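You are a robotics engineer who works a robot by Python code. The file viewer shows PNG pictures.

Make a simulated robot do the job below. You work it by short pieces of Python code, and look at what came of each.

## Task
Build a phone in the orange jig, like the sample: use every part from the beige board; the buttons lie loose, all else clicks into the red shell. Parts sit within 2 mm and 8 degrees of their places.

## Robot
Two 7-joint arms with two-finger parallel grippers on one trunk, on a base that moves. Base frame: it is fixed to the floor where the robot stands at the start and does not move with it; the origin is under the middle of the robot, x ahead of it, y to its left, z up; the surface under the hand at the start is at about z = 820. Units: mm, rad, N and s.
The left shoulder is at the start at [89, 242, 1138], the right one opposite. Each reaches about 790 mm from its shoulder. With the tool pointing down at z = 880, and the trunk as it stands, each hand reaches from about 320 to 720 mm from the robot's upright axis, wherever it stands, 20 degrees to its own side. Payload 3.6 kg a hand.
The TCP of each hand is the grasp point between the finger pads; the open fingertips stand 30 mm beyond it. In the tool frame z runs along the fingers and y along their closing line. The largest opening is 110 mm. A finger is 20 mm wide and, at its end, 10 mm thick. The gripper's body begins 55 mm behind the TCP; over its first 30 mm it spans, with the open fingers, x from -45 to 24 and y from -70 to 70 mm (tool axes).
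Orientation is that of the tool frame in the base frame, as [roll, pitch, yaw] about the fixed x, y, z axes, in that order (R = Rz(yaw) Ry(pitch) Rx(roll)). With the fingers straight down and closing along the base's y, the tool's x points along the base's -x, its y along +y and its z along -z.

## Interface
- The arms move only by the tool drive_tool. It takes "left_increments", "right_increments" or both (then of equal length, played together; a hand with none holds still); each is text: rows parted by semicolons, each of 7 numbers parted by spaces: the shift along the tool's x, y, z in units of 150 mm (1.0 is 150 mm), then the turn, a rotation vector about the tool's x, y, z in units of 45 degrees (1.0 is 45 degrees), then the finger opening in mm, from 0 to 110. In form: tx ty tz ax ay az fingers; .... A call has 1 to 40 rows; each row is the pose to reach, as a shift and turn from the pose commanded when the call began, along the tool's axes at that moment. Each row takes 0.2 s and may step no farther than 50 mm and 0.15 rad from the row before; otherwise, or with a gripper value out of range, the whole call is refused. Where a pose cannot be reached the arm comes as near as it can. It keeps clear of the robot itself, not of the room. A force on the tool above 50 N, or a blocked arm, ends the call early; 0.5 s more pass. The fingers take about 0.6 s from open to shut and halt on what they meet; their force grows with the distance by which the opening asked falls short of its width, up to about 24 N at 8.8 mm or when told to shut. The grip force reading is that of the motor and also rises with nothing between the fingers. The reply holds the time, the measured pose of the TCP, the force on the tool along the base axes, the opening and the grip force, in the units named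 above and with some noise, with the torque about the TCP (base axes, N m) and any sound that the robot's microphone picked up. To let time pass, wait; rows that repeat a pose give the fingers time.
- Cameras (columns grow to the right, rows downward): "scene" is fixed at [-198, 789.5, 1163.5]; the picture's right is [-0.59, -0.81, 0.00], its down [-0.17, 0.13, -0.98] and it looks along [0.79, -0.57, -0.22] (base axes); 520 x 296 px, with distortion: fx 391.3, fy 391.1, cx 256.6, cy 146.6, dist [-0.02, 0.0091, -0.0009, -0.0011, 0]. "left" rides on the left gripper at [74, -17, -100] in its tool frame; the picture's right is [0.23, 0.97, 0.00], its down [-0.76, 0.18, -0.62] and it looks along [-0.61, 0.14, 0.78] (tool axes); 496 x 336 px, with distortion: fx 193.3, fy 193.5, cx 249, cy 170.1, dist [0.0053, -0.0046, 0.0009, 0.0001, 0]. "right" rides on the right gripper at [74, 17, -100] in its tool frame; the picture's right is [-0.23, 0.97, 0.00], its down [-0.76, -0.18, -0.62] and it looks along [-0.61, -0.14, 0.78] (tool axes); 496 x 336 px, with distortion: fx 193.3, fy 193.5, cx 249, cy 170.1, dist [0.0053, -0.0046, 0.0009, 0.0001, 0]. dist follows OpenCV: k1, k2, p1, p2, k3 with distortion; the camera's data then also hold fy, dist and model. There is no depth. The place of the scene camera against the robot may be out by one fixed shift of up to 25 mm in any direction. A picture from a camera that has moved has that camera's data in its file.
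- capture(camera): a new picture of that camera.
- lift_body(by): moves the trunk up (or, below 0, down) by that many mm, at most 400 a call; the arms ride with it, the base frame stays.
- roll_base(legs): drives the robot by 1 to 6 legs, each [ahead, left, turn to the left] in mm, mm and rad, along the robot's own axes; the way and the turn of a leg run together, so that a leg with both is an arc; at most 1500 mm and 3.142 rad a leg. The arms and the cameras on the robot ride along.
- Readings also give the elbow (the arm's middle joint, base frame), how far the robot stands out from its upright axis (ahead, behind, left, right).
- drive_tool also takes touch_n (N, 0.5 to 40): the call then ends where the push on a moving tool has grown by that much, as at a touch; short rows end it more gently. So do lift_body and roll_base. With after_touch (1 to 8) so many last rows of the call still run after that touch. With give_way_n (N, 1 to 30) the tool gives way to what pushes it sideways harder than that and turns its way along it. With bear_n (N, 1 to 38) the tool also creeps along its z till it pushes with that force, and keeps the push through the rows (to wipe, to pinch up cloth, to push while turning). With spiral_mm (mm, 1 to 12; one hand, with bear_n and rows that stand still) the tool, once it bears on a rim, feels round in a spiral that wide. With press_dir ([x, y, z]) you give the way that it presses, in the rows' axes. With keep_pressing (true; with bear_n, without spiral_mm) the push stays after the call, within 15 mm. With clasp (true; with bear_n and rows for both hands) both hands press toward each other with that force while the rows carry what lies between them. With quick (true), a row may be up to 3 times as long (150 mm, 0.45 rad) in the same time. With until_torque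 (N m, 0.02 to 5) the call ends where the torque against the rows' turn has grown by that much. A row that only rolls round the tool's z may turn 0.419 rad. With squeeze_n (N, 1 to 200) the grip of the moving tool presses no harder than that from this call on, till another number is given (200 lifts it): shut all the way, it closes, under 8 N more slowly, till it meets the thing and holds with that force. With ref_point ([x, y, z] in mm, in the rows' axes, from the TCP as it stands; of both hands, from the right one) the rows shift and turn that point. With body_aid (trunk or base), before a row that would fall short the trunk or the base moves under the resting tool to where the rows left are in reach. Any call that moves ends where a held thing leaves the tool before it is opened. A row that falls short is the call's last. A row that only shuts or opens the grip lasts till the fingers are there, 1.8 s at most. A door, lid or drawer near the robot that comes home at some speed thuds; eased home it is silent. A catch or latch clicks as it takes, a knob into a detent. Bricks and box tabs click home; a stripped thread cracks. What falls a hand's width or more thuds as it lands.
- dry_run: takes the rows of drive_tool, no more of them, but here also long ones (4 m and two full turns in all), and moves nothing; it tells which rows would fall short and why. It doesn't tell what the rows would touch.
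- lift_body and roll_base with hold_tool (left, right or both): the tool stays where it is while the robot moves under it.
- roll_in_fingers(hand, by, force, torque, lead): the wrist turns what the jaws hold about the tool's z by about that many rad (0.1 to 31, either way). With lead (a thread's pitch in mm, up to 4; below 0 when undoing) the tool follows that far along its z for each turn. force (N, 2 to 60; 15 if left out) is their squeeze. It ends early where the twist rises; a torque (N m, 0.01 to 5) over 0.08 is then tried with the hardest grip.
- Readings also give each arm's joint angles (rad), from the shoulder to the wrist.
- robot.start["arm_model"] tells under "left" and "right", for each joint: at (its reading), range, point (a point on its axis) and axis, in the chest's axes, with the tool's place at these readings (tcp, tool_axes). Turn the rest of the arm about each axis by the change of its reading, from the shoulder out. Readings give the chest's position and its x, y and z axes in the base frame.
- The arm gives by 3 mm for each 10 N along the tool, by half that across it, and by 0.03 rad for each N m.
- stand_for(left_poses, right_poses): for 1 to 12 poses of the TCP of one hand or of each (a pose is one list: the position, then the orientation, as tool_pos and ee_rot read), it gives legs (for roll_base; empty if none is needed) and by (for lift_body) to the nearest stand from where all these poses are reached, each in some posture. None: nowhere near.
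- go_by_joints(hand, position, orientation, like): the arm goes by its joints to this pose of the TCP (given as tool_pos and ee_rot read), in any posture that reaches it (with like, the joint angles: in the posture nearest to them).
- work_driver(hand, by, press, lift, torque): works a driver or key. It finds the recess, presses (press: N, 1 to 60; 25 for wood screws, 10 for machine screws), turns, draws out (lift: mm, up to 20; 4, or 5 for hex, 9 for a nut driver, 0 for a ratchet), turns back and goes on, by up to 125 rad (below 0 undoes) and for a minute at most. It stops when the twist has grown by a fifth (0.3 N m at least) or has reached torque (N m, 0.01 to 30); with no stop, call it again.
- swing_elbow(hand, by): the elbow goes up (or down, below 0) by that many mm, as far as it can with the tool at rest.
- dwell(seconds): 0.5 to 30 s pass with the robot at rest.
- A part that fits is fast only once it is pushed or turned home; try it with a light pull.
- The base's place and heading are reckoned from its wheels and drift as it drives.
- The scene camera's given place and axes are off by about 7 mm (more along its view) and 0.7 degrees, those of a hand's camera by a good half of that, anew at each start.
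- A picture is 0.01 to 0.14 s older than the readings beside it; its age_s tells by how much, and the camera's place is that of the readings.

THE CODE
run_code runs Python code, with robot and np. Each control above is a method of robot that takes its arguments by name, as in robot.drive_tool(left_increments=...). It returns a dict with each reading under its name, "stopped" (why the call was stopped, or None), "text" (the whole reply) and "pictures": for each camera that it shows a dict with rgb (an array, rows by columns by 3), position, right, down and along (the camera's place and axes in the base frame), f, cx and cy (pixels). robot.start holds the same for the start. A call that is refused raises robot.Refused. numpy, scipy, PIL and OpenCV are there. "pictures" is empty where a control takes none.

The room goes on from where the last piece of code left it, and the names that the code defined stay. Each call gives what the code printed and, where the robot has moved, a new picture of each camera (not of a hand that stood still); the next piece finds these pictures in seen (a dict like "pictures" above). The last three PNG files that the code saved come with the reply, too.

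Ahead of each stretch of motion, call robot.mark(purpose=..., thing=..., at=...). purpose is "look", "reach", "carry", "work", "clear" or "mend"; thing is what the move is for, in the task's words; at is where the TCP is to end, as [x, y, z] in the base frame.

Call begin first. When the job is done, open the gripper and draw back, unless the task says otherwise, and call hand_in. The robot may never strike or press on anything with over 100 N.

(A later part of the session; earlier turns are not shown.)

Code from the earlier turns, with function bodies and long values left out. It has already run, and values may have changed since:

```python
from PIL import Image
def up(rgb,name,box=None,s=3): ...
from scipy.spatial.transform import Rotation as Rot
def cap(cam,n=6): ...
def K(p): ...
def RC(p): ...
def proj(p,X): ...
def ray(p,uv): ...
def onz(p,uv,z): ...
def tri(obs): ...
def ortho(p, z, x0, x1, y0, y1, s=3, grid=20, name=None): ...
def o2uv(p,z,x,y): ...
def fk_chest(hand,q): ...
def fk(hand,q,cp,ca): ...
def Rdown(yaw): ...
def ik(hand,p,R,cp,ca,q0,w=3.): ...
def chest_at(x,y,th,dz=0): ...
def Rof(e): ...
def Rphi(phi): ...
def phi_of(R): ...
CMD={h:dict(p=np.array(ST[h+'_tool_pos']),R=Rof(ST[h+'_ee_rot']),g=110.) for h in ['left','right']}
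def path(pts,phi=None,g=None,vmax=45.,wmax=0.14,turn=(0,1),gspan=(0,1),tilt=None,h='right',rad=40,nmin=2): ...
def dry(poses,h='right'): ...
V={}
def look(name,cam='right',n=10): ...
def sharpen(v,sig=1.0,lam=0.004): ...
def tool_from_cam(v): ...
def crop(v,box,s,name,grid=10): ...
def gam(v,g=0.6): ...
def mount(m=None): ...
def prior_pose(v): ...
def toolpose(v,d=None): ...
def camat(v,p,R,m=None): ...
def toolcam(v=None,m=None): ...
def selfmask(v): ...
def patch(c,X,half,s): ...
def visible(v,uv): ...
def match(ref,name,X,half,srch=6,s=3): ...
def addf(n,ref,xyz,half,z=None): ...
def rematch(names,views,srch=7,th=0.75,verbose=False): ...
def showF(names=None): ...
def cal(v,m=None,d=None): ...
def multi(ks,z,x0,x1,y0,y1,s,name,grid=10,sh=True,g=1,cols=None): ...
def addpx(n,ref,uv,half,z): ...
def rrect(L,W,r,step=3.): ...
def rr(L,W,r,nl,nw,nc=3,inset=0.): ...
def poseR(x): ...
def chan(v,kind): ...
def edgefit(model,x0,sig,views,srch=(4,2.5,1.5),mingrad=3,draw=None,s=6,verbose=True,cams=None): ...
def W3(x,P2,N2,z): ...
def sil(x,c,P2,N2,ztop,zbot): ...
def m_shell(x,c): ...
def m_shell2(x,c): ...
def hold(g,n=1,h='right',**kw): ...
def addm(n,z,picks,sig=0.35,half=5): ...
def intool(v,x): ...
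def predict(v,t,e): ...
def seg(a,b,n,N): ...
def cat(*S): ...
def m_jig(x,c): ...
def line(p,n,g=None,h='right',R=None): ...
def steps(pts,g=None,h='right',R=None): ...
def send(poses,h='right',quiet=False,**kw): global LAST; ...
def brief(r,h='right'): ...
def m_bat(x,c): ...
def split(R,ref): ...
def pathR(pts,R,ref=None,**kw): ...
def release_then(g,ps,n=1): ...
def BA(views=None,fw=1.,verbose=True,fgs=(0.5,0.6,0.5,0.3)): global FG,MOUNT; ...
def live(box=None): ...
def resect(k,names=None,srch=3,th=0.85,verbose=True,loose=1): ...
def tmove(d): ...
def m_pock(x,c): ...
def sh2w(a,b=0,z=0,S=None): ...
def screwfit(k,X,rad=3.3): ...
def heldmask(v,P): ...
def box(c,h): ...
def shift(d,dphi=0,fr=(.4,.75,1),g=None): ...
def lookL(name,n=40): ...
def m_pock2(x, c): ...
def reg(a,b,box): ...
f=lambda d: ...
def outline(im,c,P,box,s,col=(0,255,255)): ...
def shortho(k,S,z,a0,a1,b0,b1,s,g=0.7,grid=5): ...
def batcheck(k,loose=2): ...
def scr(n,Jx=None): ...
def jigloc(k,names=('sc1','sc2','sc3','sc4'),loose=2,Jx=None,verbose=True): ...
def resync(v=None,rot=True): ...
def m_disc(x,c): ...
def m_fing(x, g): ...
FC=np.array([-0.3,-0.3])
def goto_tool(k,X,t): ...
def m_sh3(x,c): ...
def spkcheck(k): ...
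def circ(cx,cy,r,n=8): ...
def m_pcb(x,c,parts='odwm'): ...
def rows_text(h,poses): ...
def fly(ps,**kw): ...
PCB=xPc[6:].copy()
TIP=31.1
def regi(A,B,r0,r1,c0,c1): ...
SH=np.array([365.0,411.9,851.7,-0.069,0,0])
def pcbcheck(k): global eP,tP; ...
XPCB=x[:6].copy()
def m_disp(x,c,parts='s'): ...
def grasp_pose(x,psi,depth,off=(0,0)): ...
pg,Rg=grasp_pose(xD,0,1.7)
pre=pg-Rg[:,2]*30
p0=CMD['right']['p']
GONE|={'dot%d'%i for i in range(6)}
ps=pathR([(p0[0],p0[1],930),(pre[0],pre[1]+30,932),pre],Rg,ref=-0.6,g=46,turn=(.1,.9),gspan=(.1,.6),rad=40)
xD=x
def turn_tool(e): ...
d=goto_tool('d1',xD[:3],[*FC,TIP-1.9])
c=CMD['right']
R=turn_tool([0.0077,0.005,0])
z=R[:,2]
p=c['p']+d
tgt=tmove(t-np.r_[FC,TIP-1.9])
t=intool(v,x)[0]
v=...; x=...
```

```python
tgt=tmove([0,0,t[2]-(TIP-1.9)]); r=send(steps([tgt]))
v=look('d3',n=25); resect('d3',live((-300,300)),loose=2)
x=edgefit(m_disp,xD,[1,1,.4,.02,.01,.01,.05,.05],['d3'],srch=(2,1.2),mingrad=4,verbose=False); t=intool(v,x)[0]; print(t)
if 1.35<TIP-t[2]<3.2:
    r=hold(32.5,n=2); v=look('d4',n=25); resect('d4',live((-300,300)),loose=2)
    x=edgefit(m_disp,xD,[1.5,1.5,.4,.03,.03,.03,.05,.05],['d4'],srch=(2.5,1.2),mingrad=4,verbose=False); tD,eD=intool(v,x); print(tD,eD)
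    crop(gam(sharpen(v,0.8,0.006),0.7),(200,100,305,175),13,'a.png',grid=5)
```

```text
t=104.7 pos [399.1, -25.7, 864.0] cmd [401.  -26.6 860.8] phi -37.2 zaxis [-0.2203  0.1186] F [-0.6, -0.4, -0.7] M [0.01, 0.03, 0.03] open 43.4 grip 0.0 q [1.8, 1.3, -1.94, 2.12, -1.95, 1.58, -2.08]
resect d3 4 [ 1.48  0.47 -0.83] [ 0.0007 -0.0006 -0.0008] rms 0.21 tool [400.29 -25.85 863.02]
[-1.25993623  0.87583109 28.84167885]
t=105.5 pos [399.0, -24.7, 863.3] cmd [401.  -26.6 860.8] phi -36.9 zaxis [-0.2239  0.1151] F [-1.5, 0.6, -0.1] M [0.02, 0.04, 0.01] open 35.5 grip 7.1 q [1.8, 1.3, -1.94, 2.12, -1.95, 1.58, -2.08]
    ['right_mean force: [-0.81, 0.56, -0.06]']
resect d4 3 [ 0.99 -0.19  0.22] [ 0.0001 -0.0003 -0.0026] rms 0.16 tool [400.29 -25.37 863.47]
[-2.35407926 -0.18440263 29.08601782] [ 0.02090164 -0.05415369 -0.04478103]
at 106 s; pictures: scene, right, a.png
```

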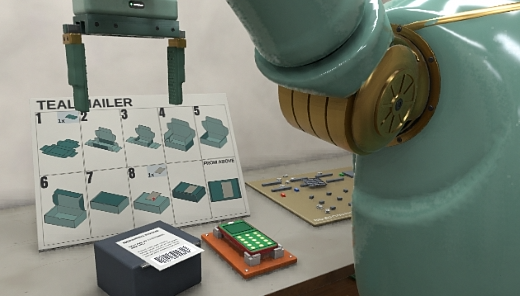

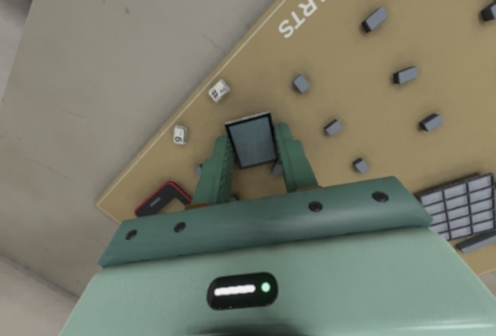

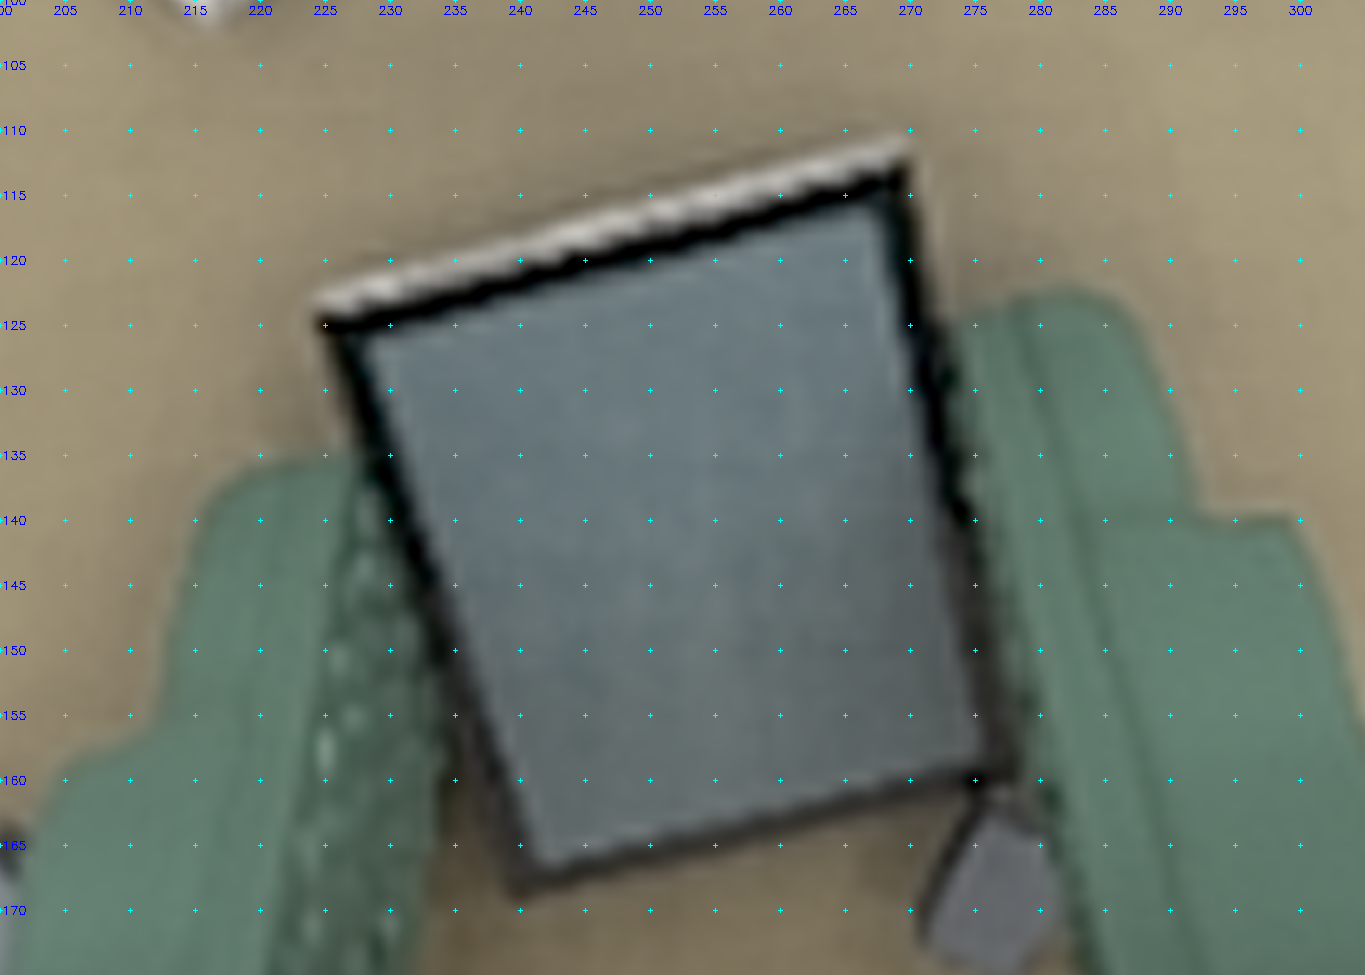

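```python
def m_disp2(x,c):
    P2,N2=rr(x[6],x[7],1.5,10,8,0); a=(*W3(x,P2,N2,0),'b',-1); return [a]
def dispfit(k,x0,sig=(1.5,1.5,.4,.02,.02,.02)):
    v=V[k]; old=v.pop('mask',None); v['mask']=np.zeros((336,496),np.uint8)
    x=edgefit(m_disp,np.r_[x0[:6],38.4,30.35],np.r_[sig,.1,.1],[k],srch=(1.8,1.2),mingrad=4,verbose=False); v.pop('mask'); return x
x=dispfit('d4',xD); tD,eD=intool(V['d4'],x); print(tD,eD)
resync(V['d4'],rot=False); GONE|={'d1','d2','d3'}
ph=XPCB[3]-np.pi/2; Rt=Rphi(ph); tgt=sh2w(32.1,0,16,XPCB)-Rt@tD-[2,0,0]; print(tgt)
robot.mark(purpose="carry",thing="display",at=tgt.round().tolist())
p0=tmove([0,0,-30])
ps=path([p0,(p0[0],p0[1]+40,925),(tgt[0],tgt[1],925),tgt],phi=ph,turn=(.1,.85),rad=30,vmax=42)
r=fly(ps); v=look('d5',n=30); jigloc('d5',['sc1','sc3'])
x=dispfit('d5',predict(v,tD,eD)); tD,eD=intool(v,x); print(tD,eD,x[:6])
v['mask']=heldmask(v,box(tD+[0,0,1.5],(22.5,18.5,1.5)))
xq5=edgefit(lambda x,c:m_pcb(x,c,'dwm'),np.r_[XPCB,PCB],np.r_[1,1,.4,.01,.002,.002,[1e-3]*13],['d5'],srch=(2.5,1.5,1.2),mingrad=3,verbose=False); print(xq5[:6])
print('offset',poseR(xq5).T@(x[:3]-xq5[:3])-[32.1,0,0],x[3]-xq5[3]+np.pi/2)
crop(gam(sharpen(v,0.8,0.006),0.7),(100,40,330,200),6.5,'a.png',grid=10)
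```

```text
[-2.22983938 -0.30539348 28.82001088] [ 0.01531497 -0.04454025 -0.03747272]
[395.13980874 412.82801385 898.35957186]
t=109.3 pos [397.6, 413.3, 896.1] cmd [395.1 412.8 898.4] phi -94.5 zaxis [ 0.002  -0.0072] F [0.0, -0.3, -0.8] M [-0.02, -0.01, 0.01] open 35.5 grip 7.5 q [1.72, -0.14, -1.71, 1.48, -2.13, 1.74, -0.3]
jigloc ['sc1', 'sc3'] [1.64 0.01 0.27] [ 0.0001 -0.0006 -0.0026] res 0.04 tool [398.96 412.81 896.44]
[-2.23015202 -0.21029395 28.80319467] [ 0.00907947 -0.0304982  -0.05435666] [398.62993045 410.41511281 867.65413513  -1.64295375  -0.03703725  -0.05166763]
[364.77765073 412.82286513 853.4717032   -0.07304145  -0.00154422   0.00159207]
offset [ 1.85958776  0.09158503 14.12987969] 0.0008840273196013548
at 109 s; pictures: scene, right, a.png
```

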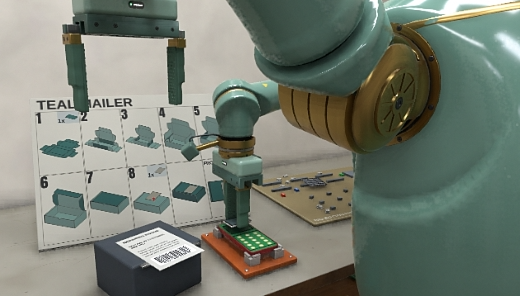

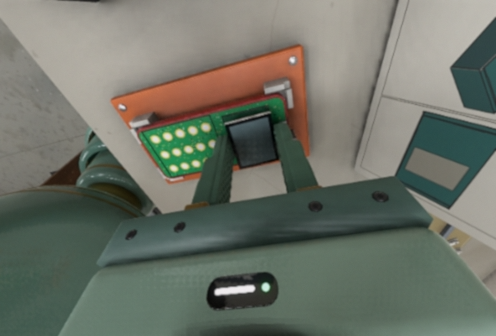

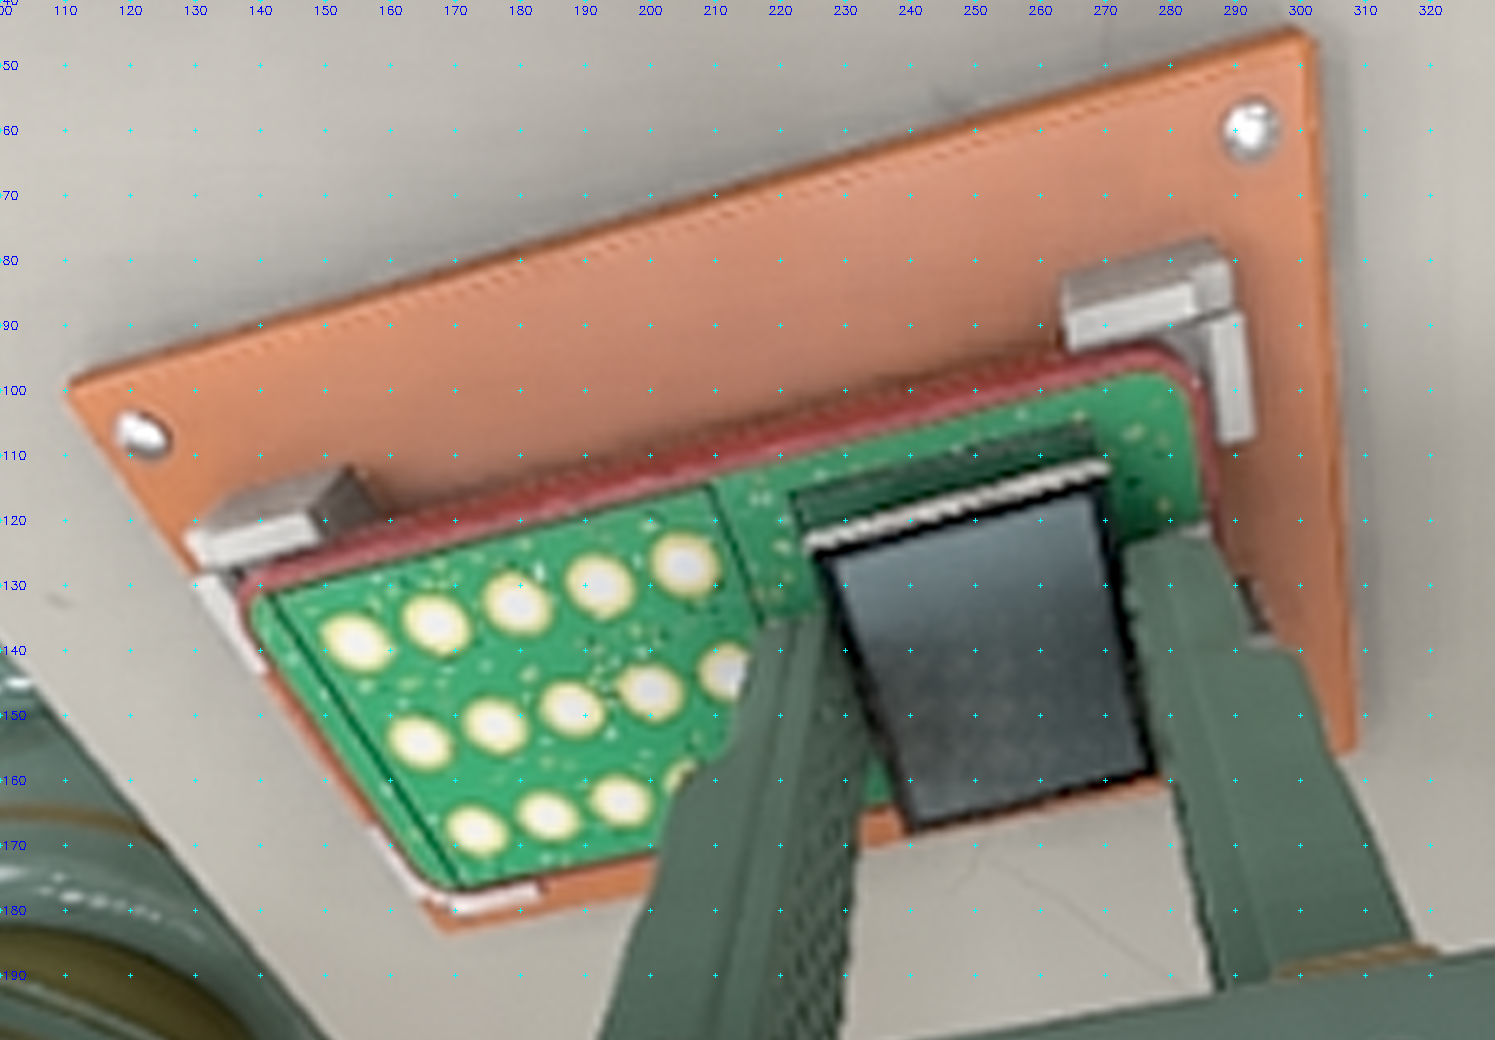

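```python
def partmove(k,xnow,Xnew,Q=np.eye(3),fr=(.5,.85,1),g=None):
    """rows that take a held part from xnow to position Xnew, turned by Q (world)"""
    c=CMD['right']; p,R=toolpose(V[k]); pn=Xnew+Q@(p-xnow[:3]); d=pn-p; rv=Rot.from_matrix(Q).as_rotvec()
    return [(c['p']+d*np.array([min(1,f*1.4),min(1,f*1.4),f]),Rot.from_rotvec(rv*min(1,f*1.4)).as_matrix()@c['R'],c['g'] if g is None else g) for f in fr]
def dispcheck(k,held=True):
    global tD,eD
    v=look(k,n=25); jigloc(k,['sc1','sc3'])
    x=dispfit(k,predict(v,tD,eD) if held else np.r_[sh2w(32.1,0,3.5,XPCB),XPCB[3]-np.pi/2,0,0],sig=(1.5,1.5,.3,.02,.015,.015) if held else (2,2,1,.03,.03,.03))
    if held: tD,eD=intool(v,x)
    v['mask']=heldmask(v,box(intool(v,x)[0]+[0,0,1.5],(22.5,18.5,1.5)))
    q=edgefit(lambda x,c:m_pcb(x,c,'dwm'),np.r_[XPCB,PCB],np.r_[1,1,.3,.01,.002,.002,[1e-3]*13],[k],srch=(2,1.2),mingrad=3,verbose=False)
    print('display offset',(poseR(q).T@(x[:3]-q[:3])-[32.1,0,0]).round(2),'yaw',round(x[3]-q[3]+np.pi/2,4),'tilt',x[4:6].round(3),'pcb',q[:4].round(3))
    crop(gam(sharpen(v,0.8,0.006),0.7),(195,95,305,180),12,'a.png',grid=5); return x,q
resync(V['d5'],rot=False)
Q=Rot.from_rotvec(poseR(x)[:,1]*0.033).as_matrix()
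r=send(partmove('d5',x,sh2w(32.0,0,7.0,xq5),Q)); x,q=dispcheck('d6')
```

```text
t=110.1 pos [395.9, 411.4, 888.8] cmd [396.9 411.9 889.4] phi -94.5 zaxis [0.0016 0.028 ] F [0.5, 0.8, -0.2] M [0.01, 0.01, -0.04] open 35.5 grip 7.5 q [1.7, -0.11, -1.7, 1.52, -2.15, 1.7, -0.27]
jigloc ['sc1', 'sc3'] [1.31 0.21 1.12] [ 0.0004 -0.0001 -0.0037] res 0.06 tool [397.35 411.61 890.23]
display offset [ 0.2  -0.16  7.83] yaw 0.0025 tilt [-0.002 -0.061] pcb [364.842 412.791 853.537  -0.074]
at 110 s; pictures: scene, right, a.png
```

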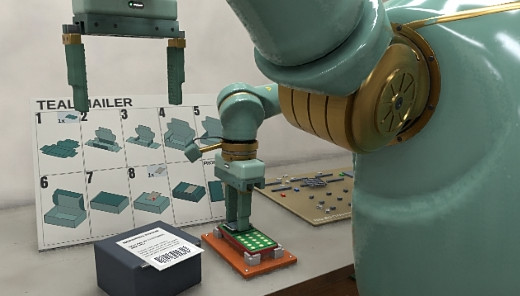

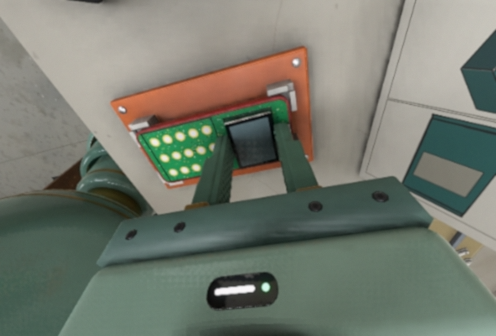

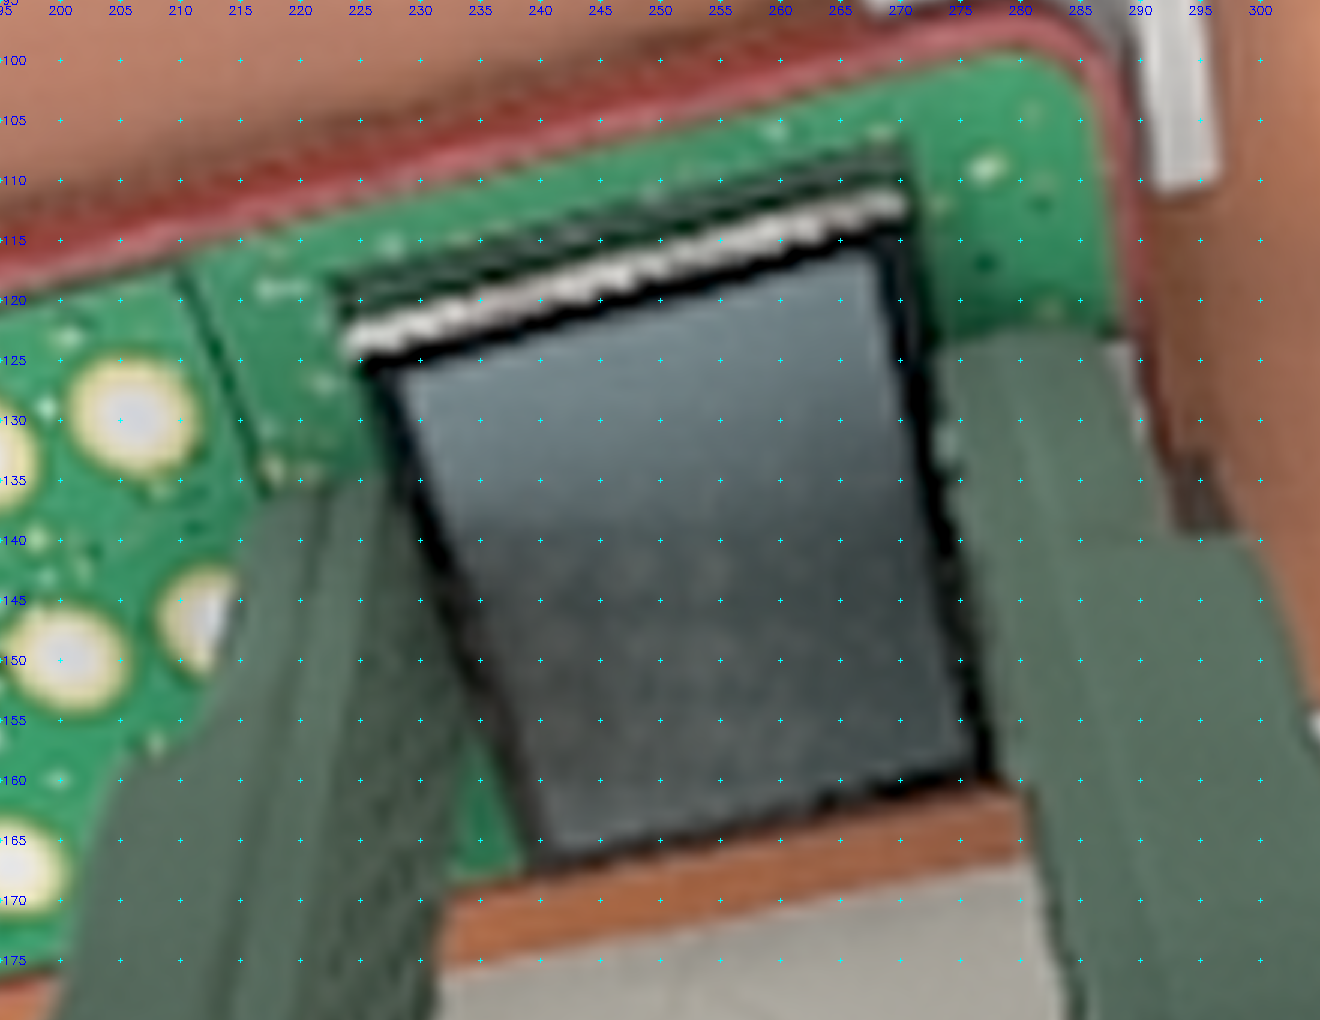

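```python
robot.mark(purpose="work",thing="display",at=[397,411.7,886])
c=CMD['right']; p=c['p']+[-0.15,0.1,0]
r=send(steps([p+[0,0,-z] for z in np.arange(1,11,1.0)]),touch_n=3); x,q=dispcheck('d7')
```

```text
t=111.7 pos [396.8, 411.6, 885.8] cmd [396.8 412.  885.8] phi -94.5 zaxis [0.0015 0.027 ] F [-0.9, -0.4, 1.2] M [-0.01, 0.05, 0.03] open 35.5 grip 7.4 q [1.69, -0.11, -1.71, 1.51, -2.15, 1.69, -0.27]
    ["stopped in row 5 (right hand): the force on the tool changed by as much as was asked; the commanded pose now lies on the row's line, as far along as the tool got"]
jigloc ['sc1', 'sc3'] [1.64 0.18 1.04] [ 0.0003 -0.0002 -0.0034] res 0.06 tool [397.9  411.63 886.31]
display offset [0.28 0.18 3.94] yaw 0.0044 tilt [-0.001 -0.064] pcb [365.279 412.546 853.54   -0.077]
at 112 s; pictures: scene, right, a.png
```

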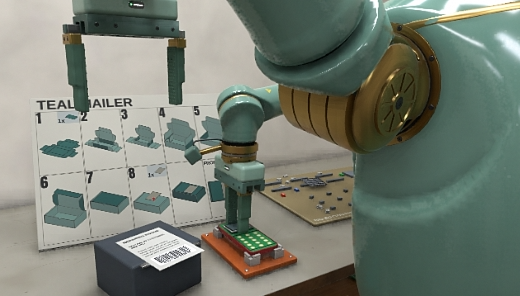

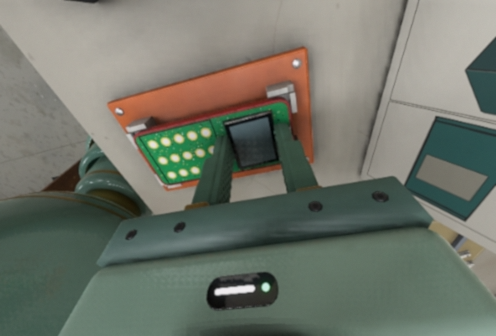

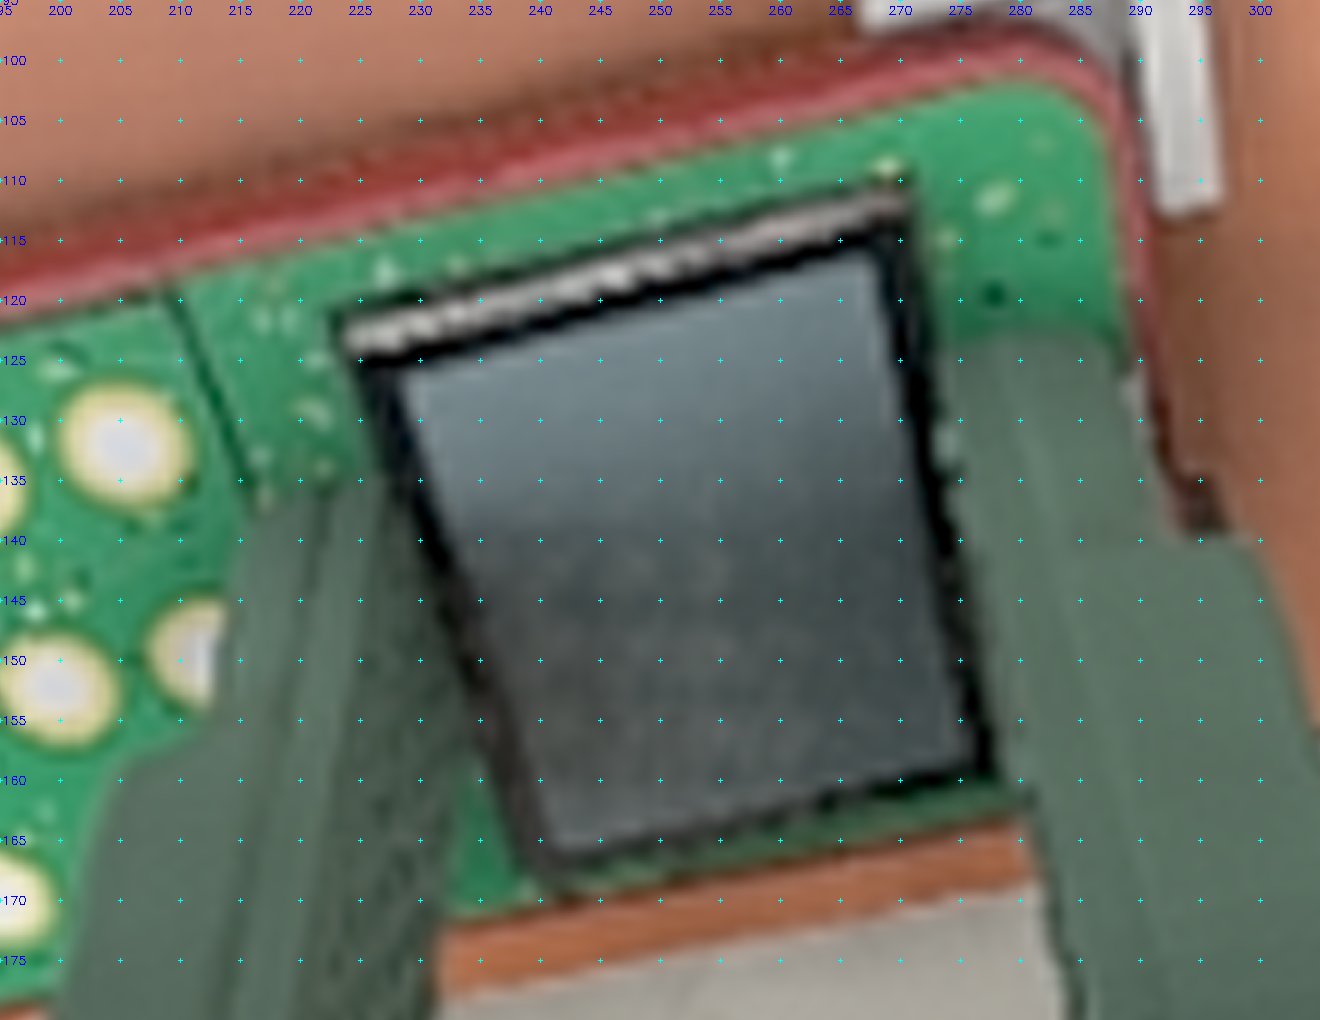

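```python
c=CMD['right']; R=c['R']; p=c['p'].copy(); R0_=Rphi(c['phi'])
r=send([(p+[0,0,.3],R,41),(p+[0,0,.3],R,41),(p+[0,0,4],R,41),(p+[0,0,8],R0_,41)]); x,q=dispcheck('d8',held=False)
```

```text
t=113.1 pos [396.3, 412.4, 893.4] cmd [396.8 412.  893.8] phi -94.5 zaxis [ 0.0032 -0.0053] F [-0.8, 0.3, -0.7] M [0.0, -0.01, 0.0] open 41.0 grip 0.0 q [1.72, -0.13, -1.71, 1.49, -2.13, 1.73, -0.28]
jigloc ['sc1', 'sc3'] [ 2.   -0.28  0.7 ] [ 0.0001 -0.0005 -0.0029] res 0.05 tool [397.21 411.95 893.91]
display offset [-0.31  0.11  3.48] yaw 0.0027 tilt [-0.001 -0.007] pcb [365.459 412.517 853.519  -0.077]
at 113 s; pictures: scene, right, a.png
```

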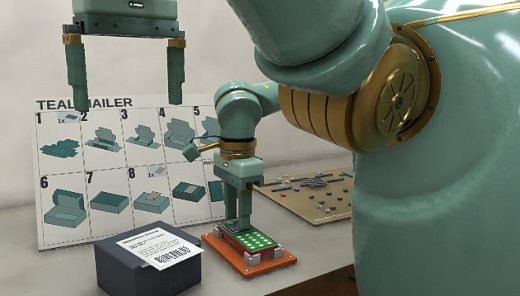

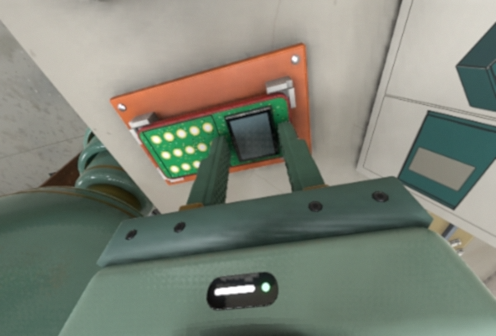

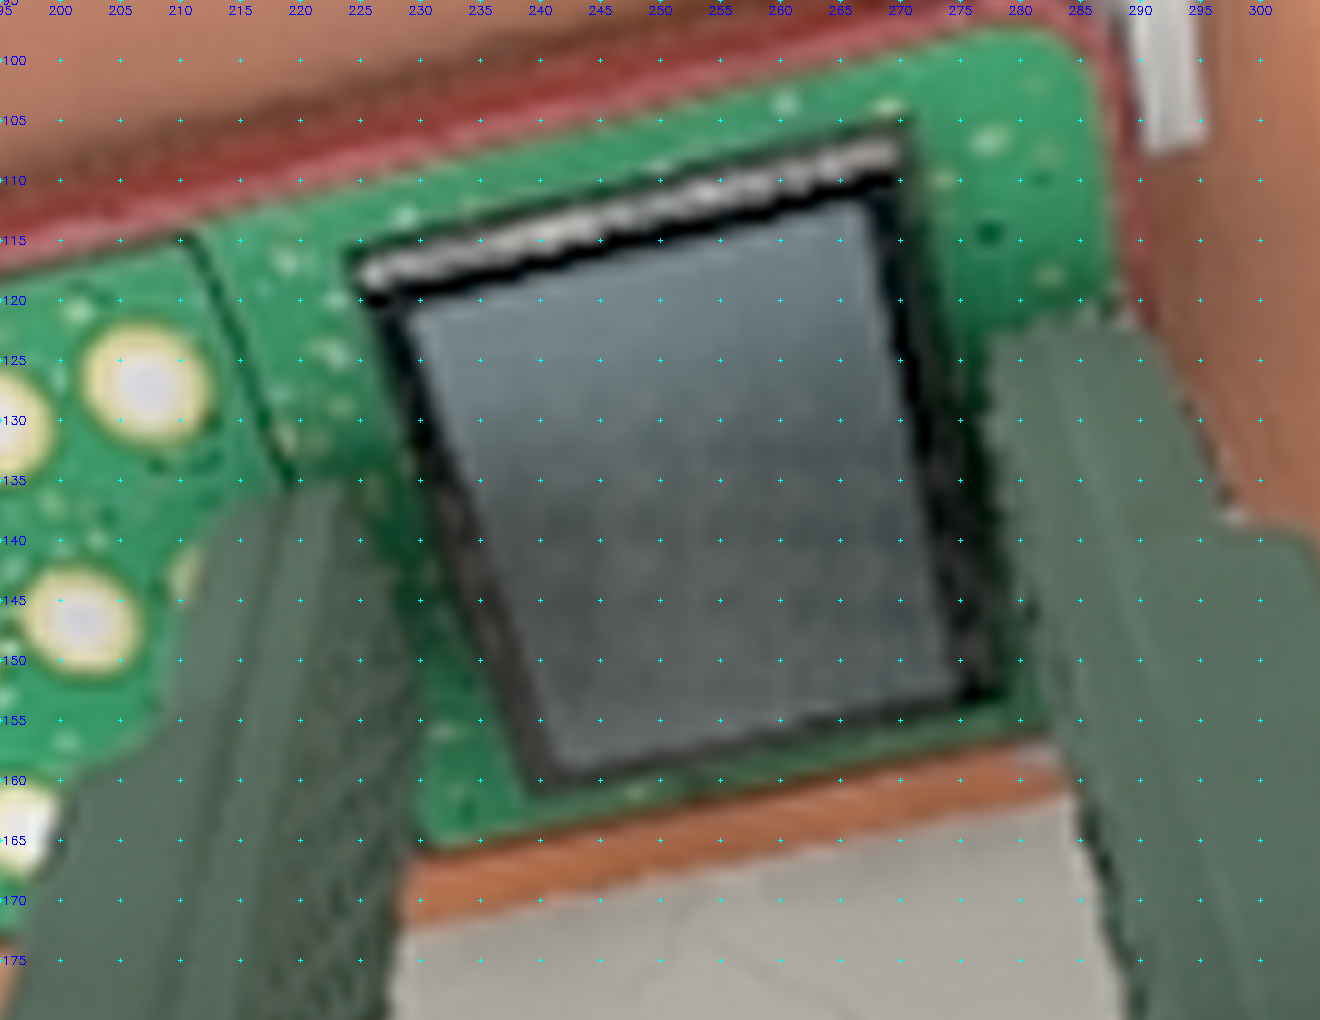

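```python
c=CMD['right']; R=c['R']; p=c['p']+[0,-1.0,0]
ps=[(p,R,24),(p+[0,0,-1],R,10)]+[(p+[0,0,-z],R,10) for z in np.arange(2.2,14,1.1)]
r=send(ps,touch_n=5); v=look('d9',n=20); jigloc('d9',['sc1','sc3'])
```

```text
t=115.7 pos [395.0, 411.1, 885.9] cmd [396.8 411.  885.9] phi -94.5 zaxis [ 0.0012 -0.0051] F [0.2, -1.2, 1.2] M [0.0, 0.01, 0.02] open 9.4 grip 0.3 q [1.71, -0.13, -1.72, 1.49, -2.14, 1.72, -0.28]
    ['heard: snap', "stopped in row 10 (right hand): the force on the tool changed by as much as was asked; the commanded pose now lies on the row's line, as far along as the tool got"]
jigloc ['sc1', 'sc3'] [2.63 0.12 1.45] [ 0.0004 -0.0003 -0.0036] res 0.08 tool [398.1  410.32 887.06]
at 116 s; pictures: scene, right
```

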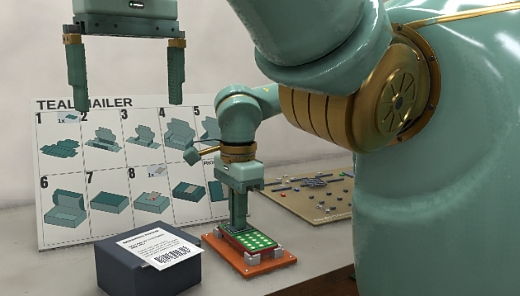

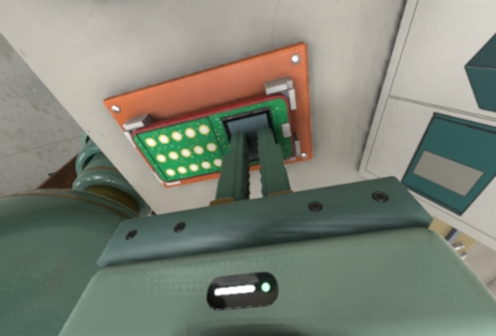

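```python
import inspect, time
print(PCB,XPCB,SH)
for k in ['r1','a1','a2','s1','s2','s3','s4','p1','p2','p3','p4','d1','d2','d3','d4']:
    print(k,cal(k)['position'].round(0),cal(k)['along'].round(2),proj(cal(k),np.array([567,48,832.])).round(0))
up(V['d9']['rgb'],'a.png',s=2)
multi(['a1','s1','s2','p1','p2','d1'],832,520,620,0,100,5,'b.png',cols=3,g=0.8)
```

```text
[125.15255909  52.95430828   6.16813731 -26.83580729  11.79872364  16.82236626   3.98990412  32.09140966  37.37281461  45.48462938   0.36875196   3.77907942 -57.3483829 ] [364.68293243 412.94629636 853.4924613   -0.07174089  -0.00146826   0.00133308] [365.    411.9   851.7    -0.069   0.      0.   ]
r1 [ 398.   28. 1250.] [ 0.61 -0.14 -0.78] [275. 108.]
a1 [ 415.   65. 1108.] [ 0.42 -0.46 -0.78] [317. 114.]
a2 [ 351.   97. 1032.] [ 0.59 -0.22 -0.78] [267. 200.]
s1 [ 522.    1. 1004.] [ 0.47 -0.42 -0.78] [343.  19.]
s2 [516.  -1. 967.] [ 0.47 -0.42 -0.78] [375.  27.]
s3 [518.  -2. 965.] [ 0.47 -0.42 -0.78] [377.  22.]
s4 [517.  -3. 965.] [ 0.48 -0.41 -0.78] [377.  23.]
p1 [588. -76. 984.] [-0.75  0.24 -0.61] [86. 65.]
p2 [578. -71. 950.] [-0.75  0.24 -0.61] [49. 73.]
p3 [578. -72. 950.] [-0.75  0.25 -0.61] [48. 73.]
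p4 [579. -72. 957.] [-0.75  0.24 -0.61] [56. 69.]
d1 [ 378.   14. 1014.] [ 0.21 -0.38 -0.9 ] [433. 185.]
d2 [375.  21. 986.] [ 0.21 -0.38 -0.9 ] [451. 210.]
d3 [372.  19. 985.] [ 0.22 -0.38 -0.9 ] [456. 210.]
d4 [373.  19. 986.] [ 0.21 -0.38 -0.9 ] [455. 211.]
at 116 s; pictures: a.png, b.png
```

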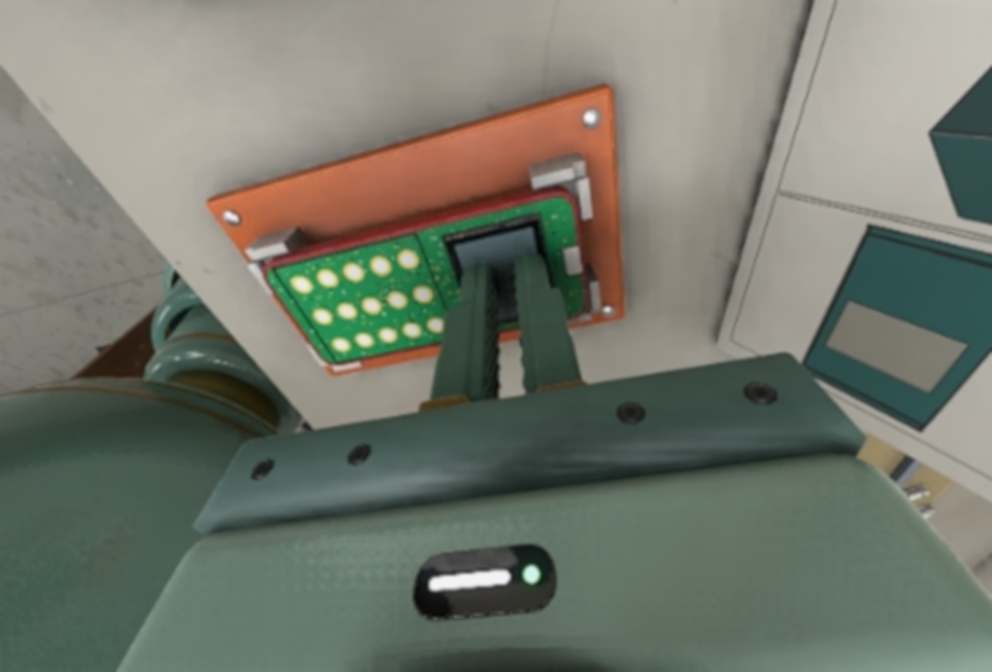

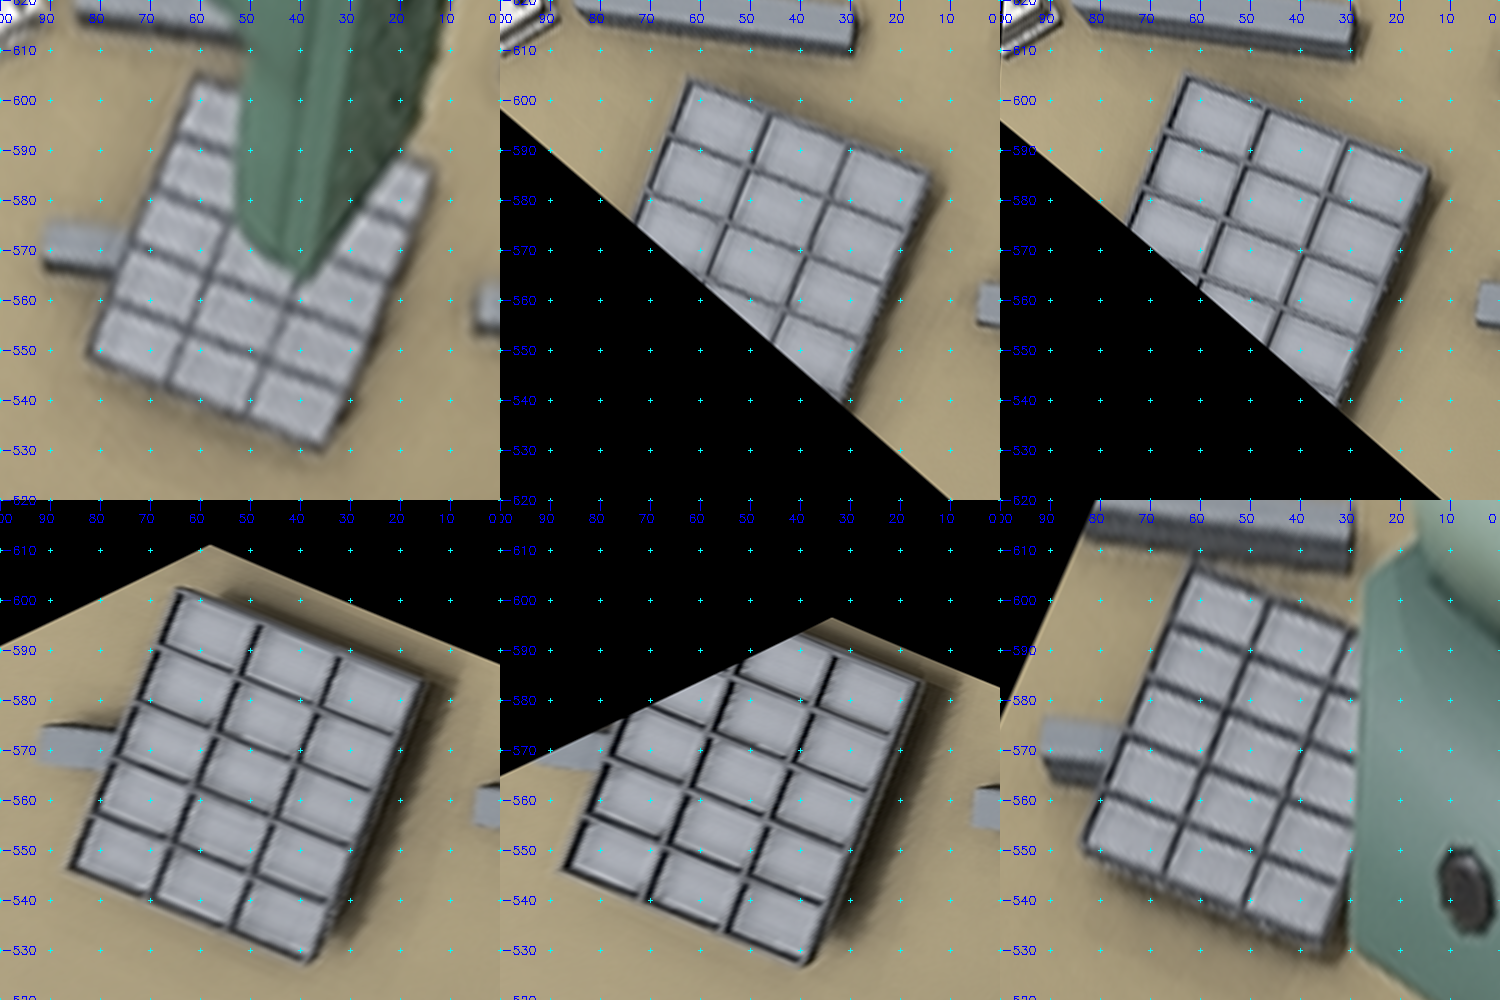

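```python
ims=[]
for k in ['s2','p1','p2']:
    c=cal(k); uv=proj(c,np.array([[604,62,833],[585,14,833],[528,37,833],[548,85,833.]])); lo=np.clip(uv.min(0)-8,0,None); hi=uv.max(0)+8
    print(k,lo,hi)
    im=crop(gam(sharpen(c,0.8,0.006),0.9),(lo[0],lo[1],lo[0]+110,lo[1]+85),8,None,grid=10); ims.append(im)
Image.fromarray(np.hstack(ims[:2])).save('a.png'); Image.fromarray(ims[2]).save('b.png')
```

```text
s2 [316.63082076   0.        ] [452.31922453 100.98537536]
p1 [0.725083   7.23071952] [147.42010642 113.05743933]
p2 [0.         0.38755027] [129.40397973 128.01642762]
at 116 s; pictures: a.png, b.png
```

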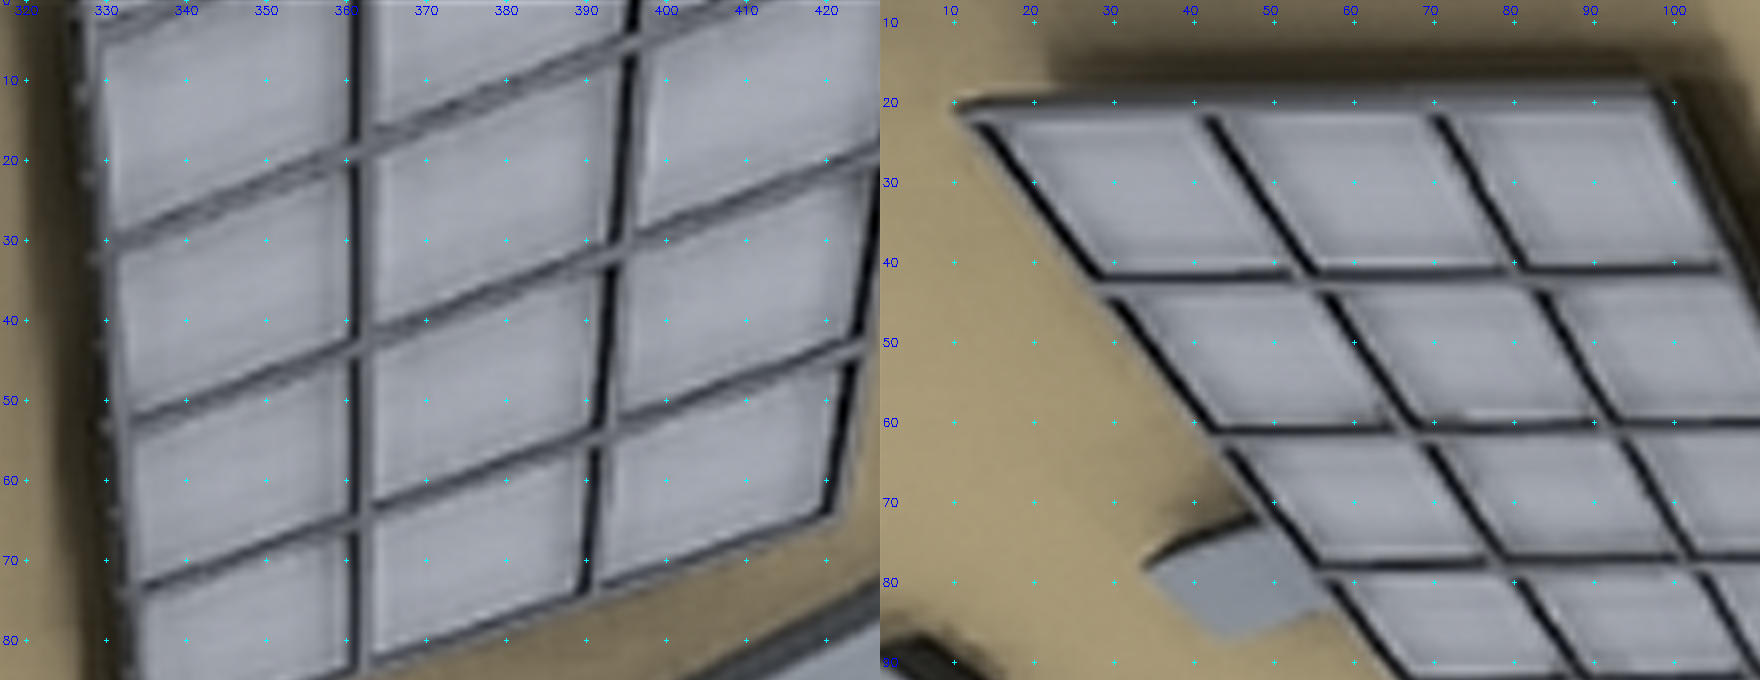

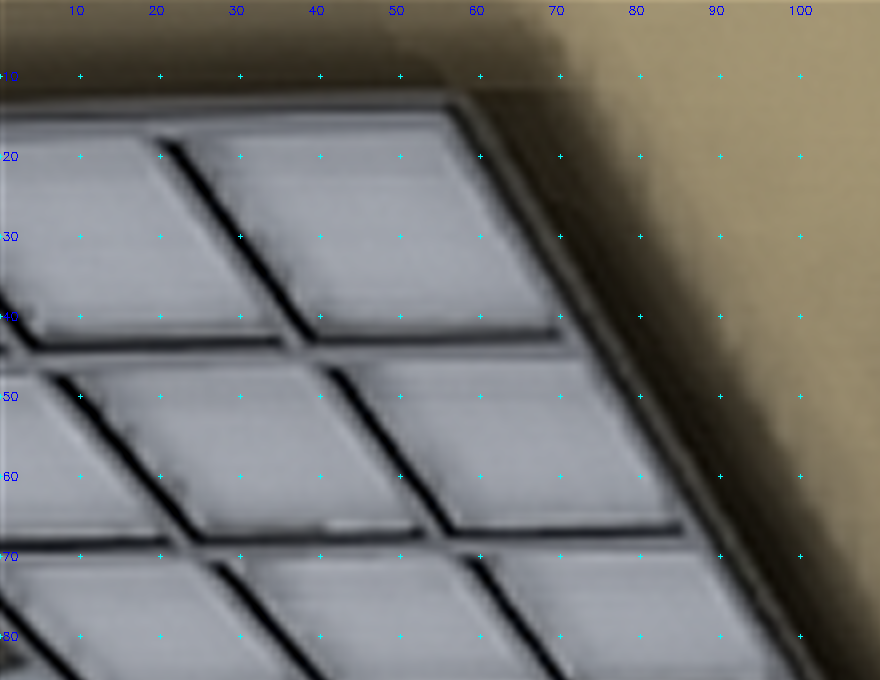

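```python
def m_mat(x,c,parts='v',skip=None):
    px,py,t,h,L,W,T=x[6:13]; out=[]
    S=[]
    for i in range(-2,3):
        for j in (-1,0,1):
            if skip and (i,j) in skip: continue
            for sg in (1,-1):
                S.append(seg((i*px+sg*(px-t)/2,j*py-5),(i*px+sg*(px-t)/2,j*py+5),2,(-sg,0)))
                S.append(seg((i*px-3,j*py+sg*(py-t)/2),(i*px+3,j*py+sg*(py-t)/2),2,(0,-sg)))
    P2,N2=cat(*S); P,N=W3(x,P2,N2,-h/2)
    key=(id(c['rgb']),)
    P0,N0=W3(XM0,P2,N2,0); d=c['position']-P0; d/=np.linalg.norm(d,axis=1,keepdims=True)
    k=(d*N0[:,0]).sum(1)>0.22
    if 'v' in parts: out.append((P[k],N[k],'lum','v'))
    if 'o' in parts:
        P2,N2=rr(L,W,0.3,10,9,0); out.append((*sil(x,c,P2,N2,0,-T),'blue',-1))
    return out
XM0=np.r_[566.5,49.5,834,np.radians(-21),0,0]
MAT=np.r_[11.8,16.8,1.0,1.2,60,51.4,2.5]
vs=['s1','s2','p1','p2','d1','d2','a1']
for k in vs: print(k,V[k]['d'].round(3))
x=edgefit(lambda x,c:m_mat(x,c,'vo'),np.r_[XM0,MAT],np.r_[2,2,2,.05,.05,.05,.2,.2,.3,.5,1,1,1],vs,srch=(3,2,1.2),mingrad=3,draw='a.png')
x2=edgefit(lambda x,c:m_mat(x,c,'vo'),x,np.r_[2,2,2,.05,.05,.05,.2,.2,.3,.5,1,1,1],['s1','s2','p1','p2'],srch=(1.5,1.2),mingrad=3,draw='b.png')
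```

```text
s1 [ 0.232 -0.413  0.167 -0.001  0.    -0.001]
s2 [-0.132 -0.312  0.094 -0.     0.    -0.001]
p1 [ 0.057 -0.553 -0.228  0.     0.     0.   ]
p2 [ 0.937 -0.729 -0.621 -0.001 -0.    -0.   ]
d1 [ 0.476  0.132 -0.539  0.    -0.     0.   ]
d2 [ 0.411 -0.433 -0.553  0.    -0.001 -0.001]
a1 [ 0.471  0.332  0.367  0.    -0.001  0.001]
x [565.449, 48.118, 835.878, -0.376, -0.002, -0.003, 11.824, 16.818, -0.238, 1.578, 60.752, 52.136, -0.799] 
   sd [0.023, 0.032, 0.103, 0.001, 0.001, 0.003, 0.017, 0.037, 0.084, 0.214, 0.119, 0.127, 0.231] n 421 rms 0.78
x [565.475, 47.979, 836.12, -0.376, -0.002, -0.001, 11.794, 16.761, -0.247, 1.772, 60.523, 51.998, -0.772] 
   sd [0.027, 0.049, 0.124, 0.001, 0.002, 0.003, 0.023, 0.043, 0.089, 0.236, 0.135, 0.155, 0.258] n 279 rms 0.68
at 116 s; pictures: b.png
```

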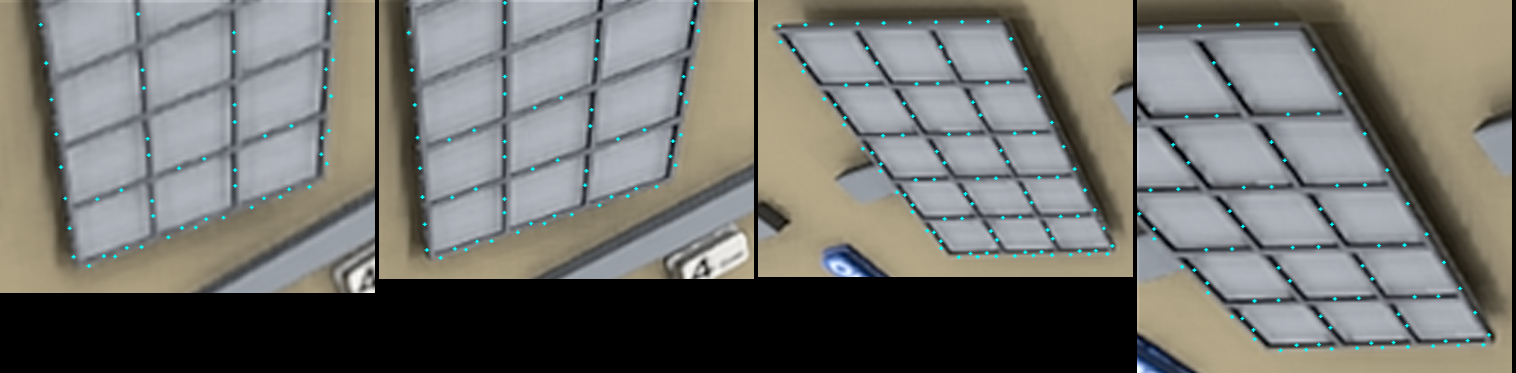

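```python
XPCB=np.r_[365.4,412.5,853.5,-0.077,0,0]
for k in ['p5','p6','p7','p8','p9','d5','d6','d7','d8','d9']:
    print(k,cal(k)['position'].round(0),proj(cal(k),sh2w(-27,0,0,XPCB)).round(0))
c=cal('d9'); crop(gam(sharpen(c,0.8,0.005),0.7),(125,105,235,195),14,'a.png',grid=10)
c=cal('p2'); print(proj(c,np.array([[500,-60,834.]])))
up(gam(sharpen(cal('p4'),0.8,0.008),0.8)['rgb'],'b.png',s=3,box=(0,0,496,260))
```

```text
p5 [ 398.  489. 1001.] [210. 143.]
p6 [395. 488. 994.] [211. 145.]
p7 [394. 488. 992.] [211. 146.]
p8 [394. 488. 991.] [211. 147.]
p9 [393. 488. 995.] [213. 144.]
d5 [ 420.  490. 1003.] [189. 149.]
d6 [418. 485. 999.] [189. 153.]
d7 [419. 485. 995.] [187. 155.]
d8 [ 418.  489. 1000.] [189. 150.]
d9 [419. 487. 994.] [186. 153.]
[[264.79826014 104.61057081]]
at 116 s; pictures: a.png, b.png
```

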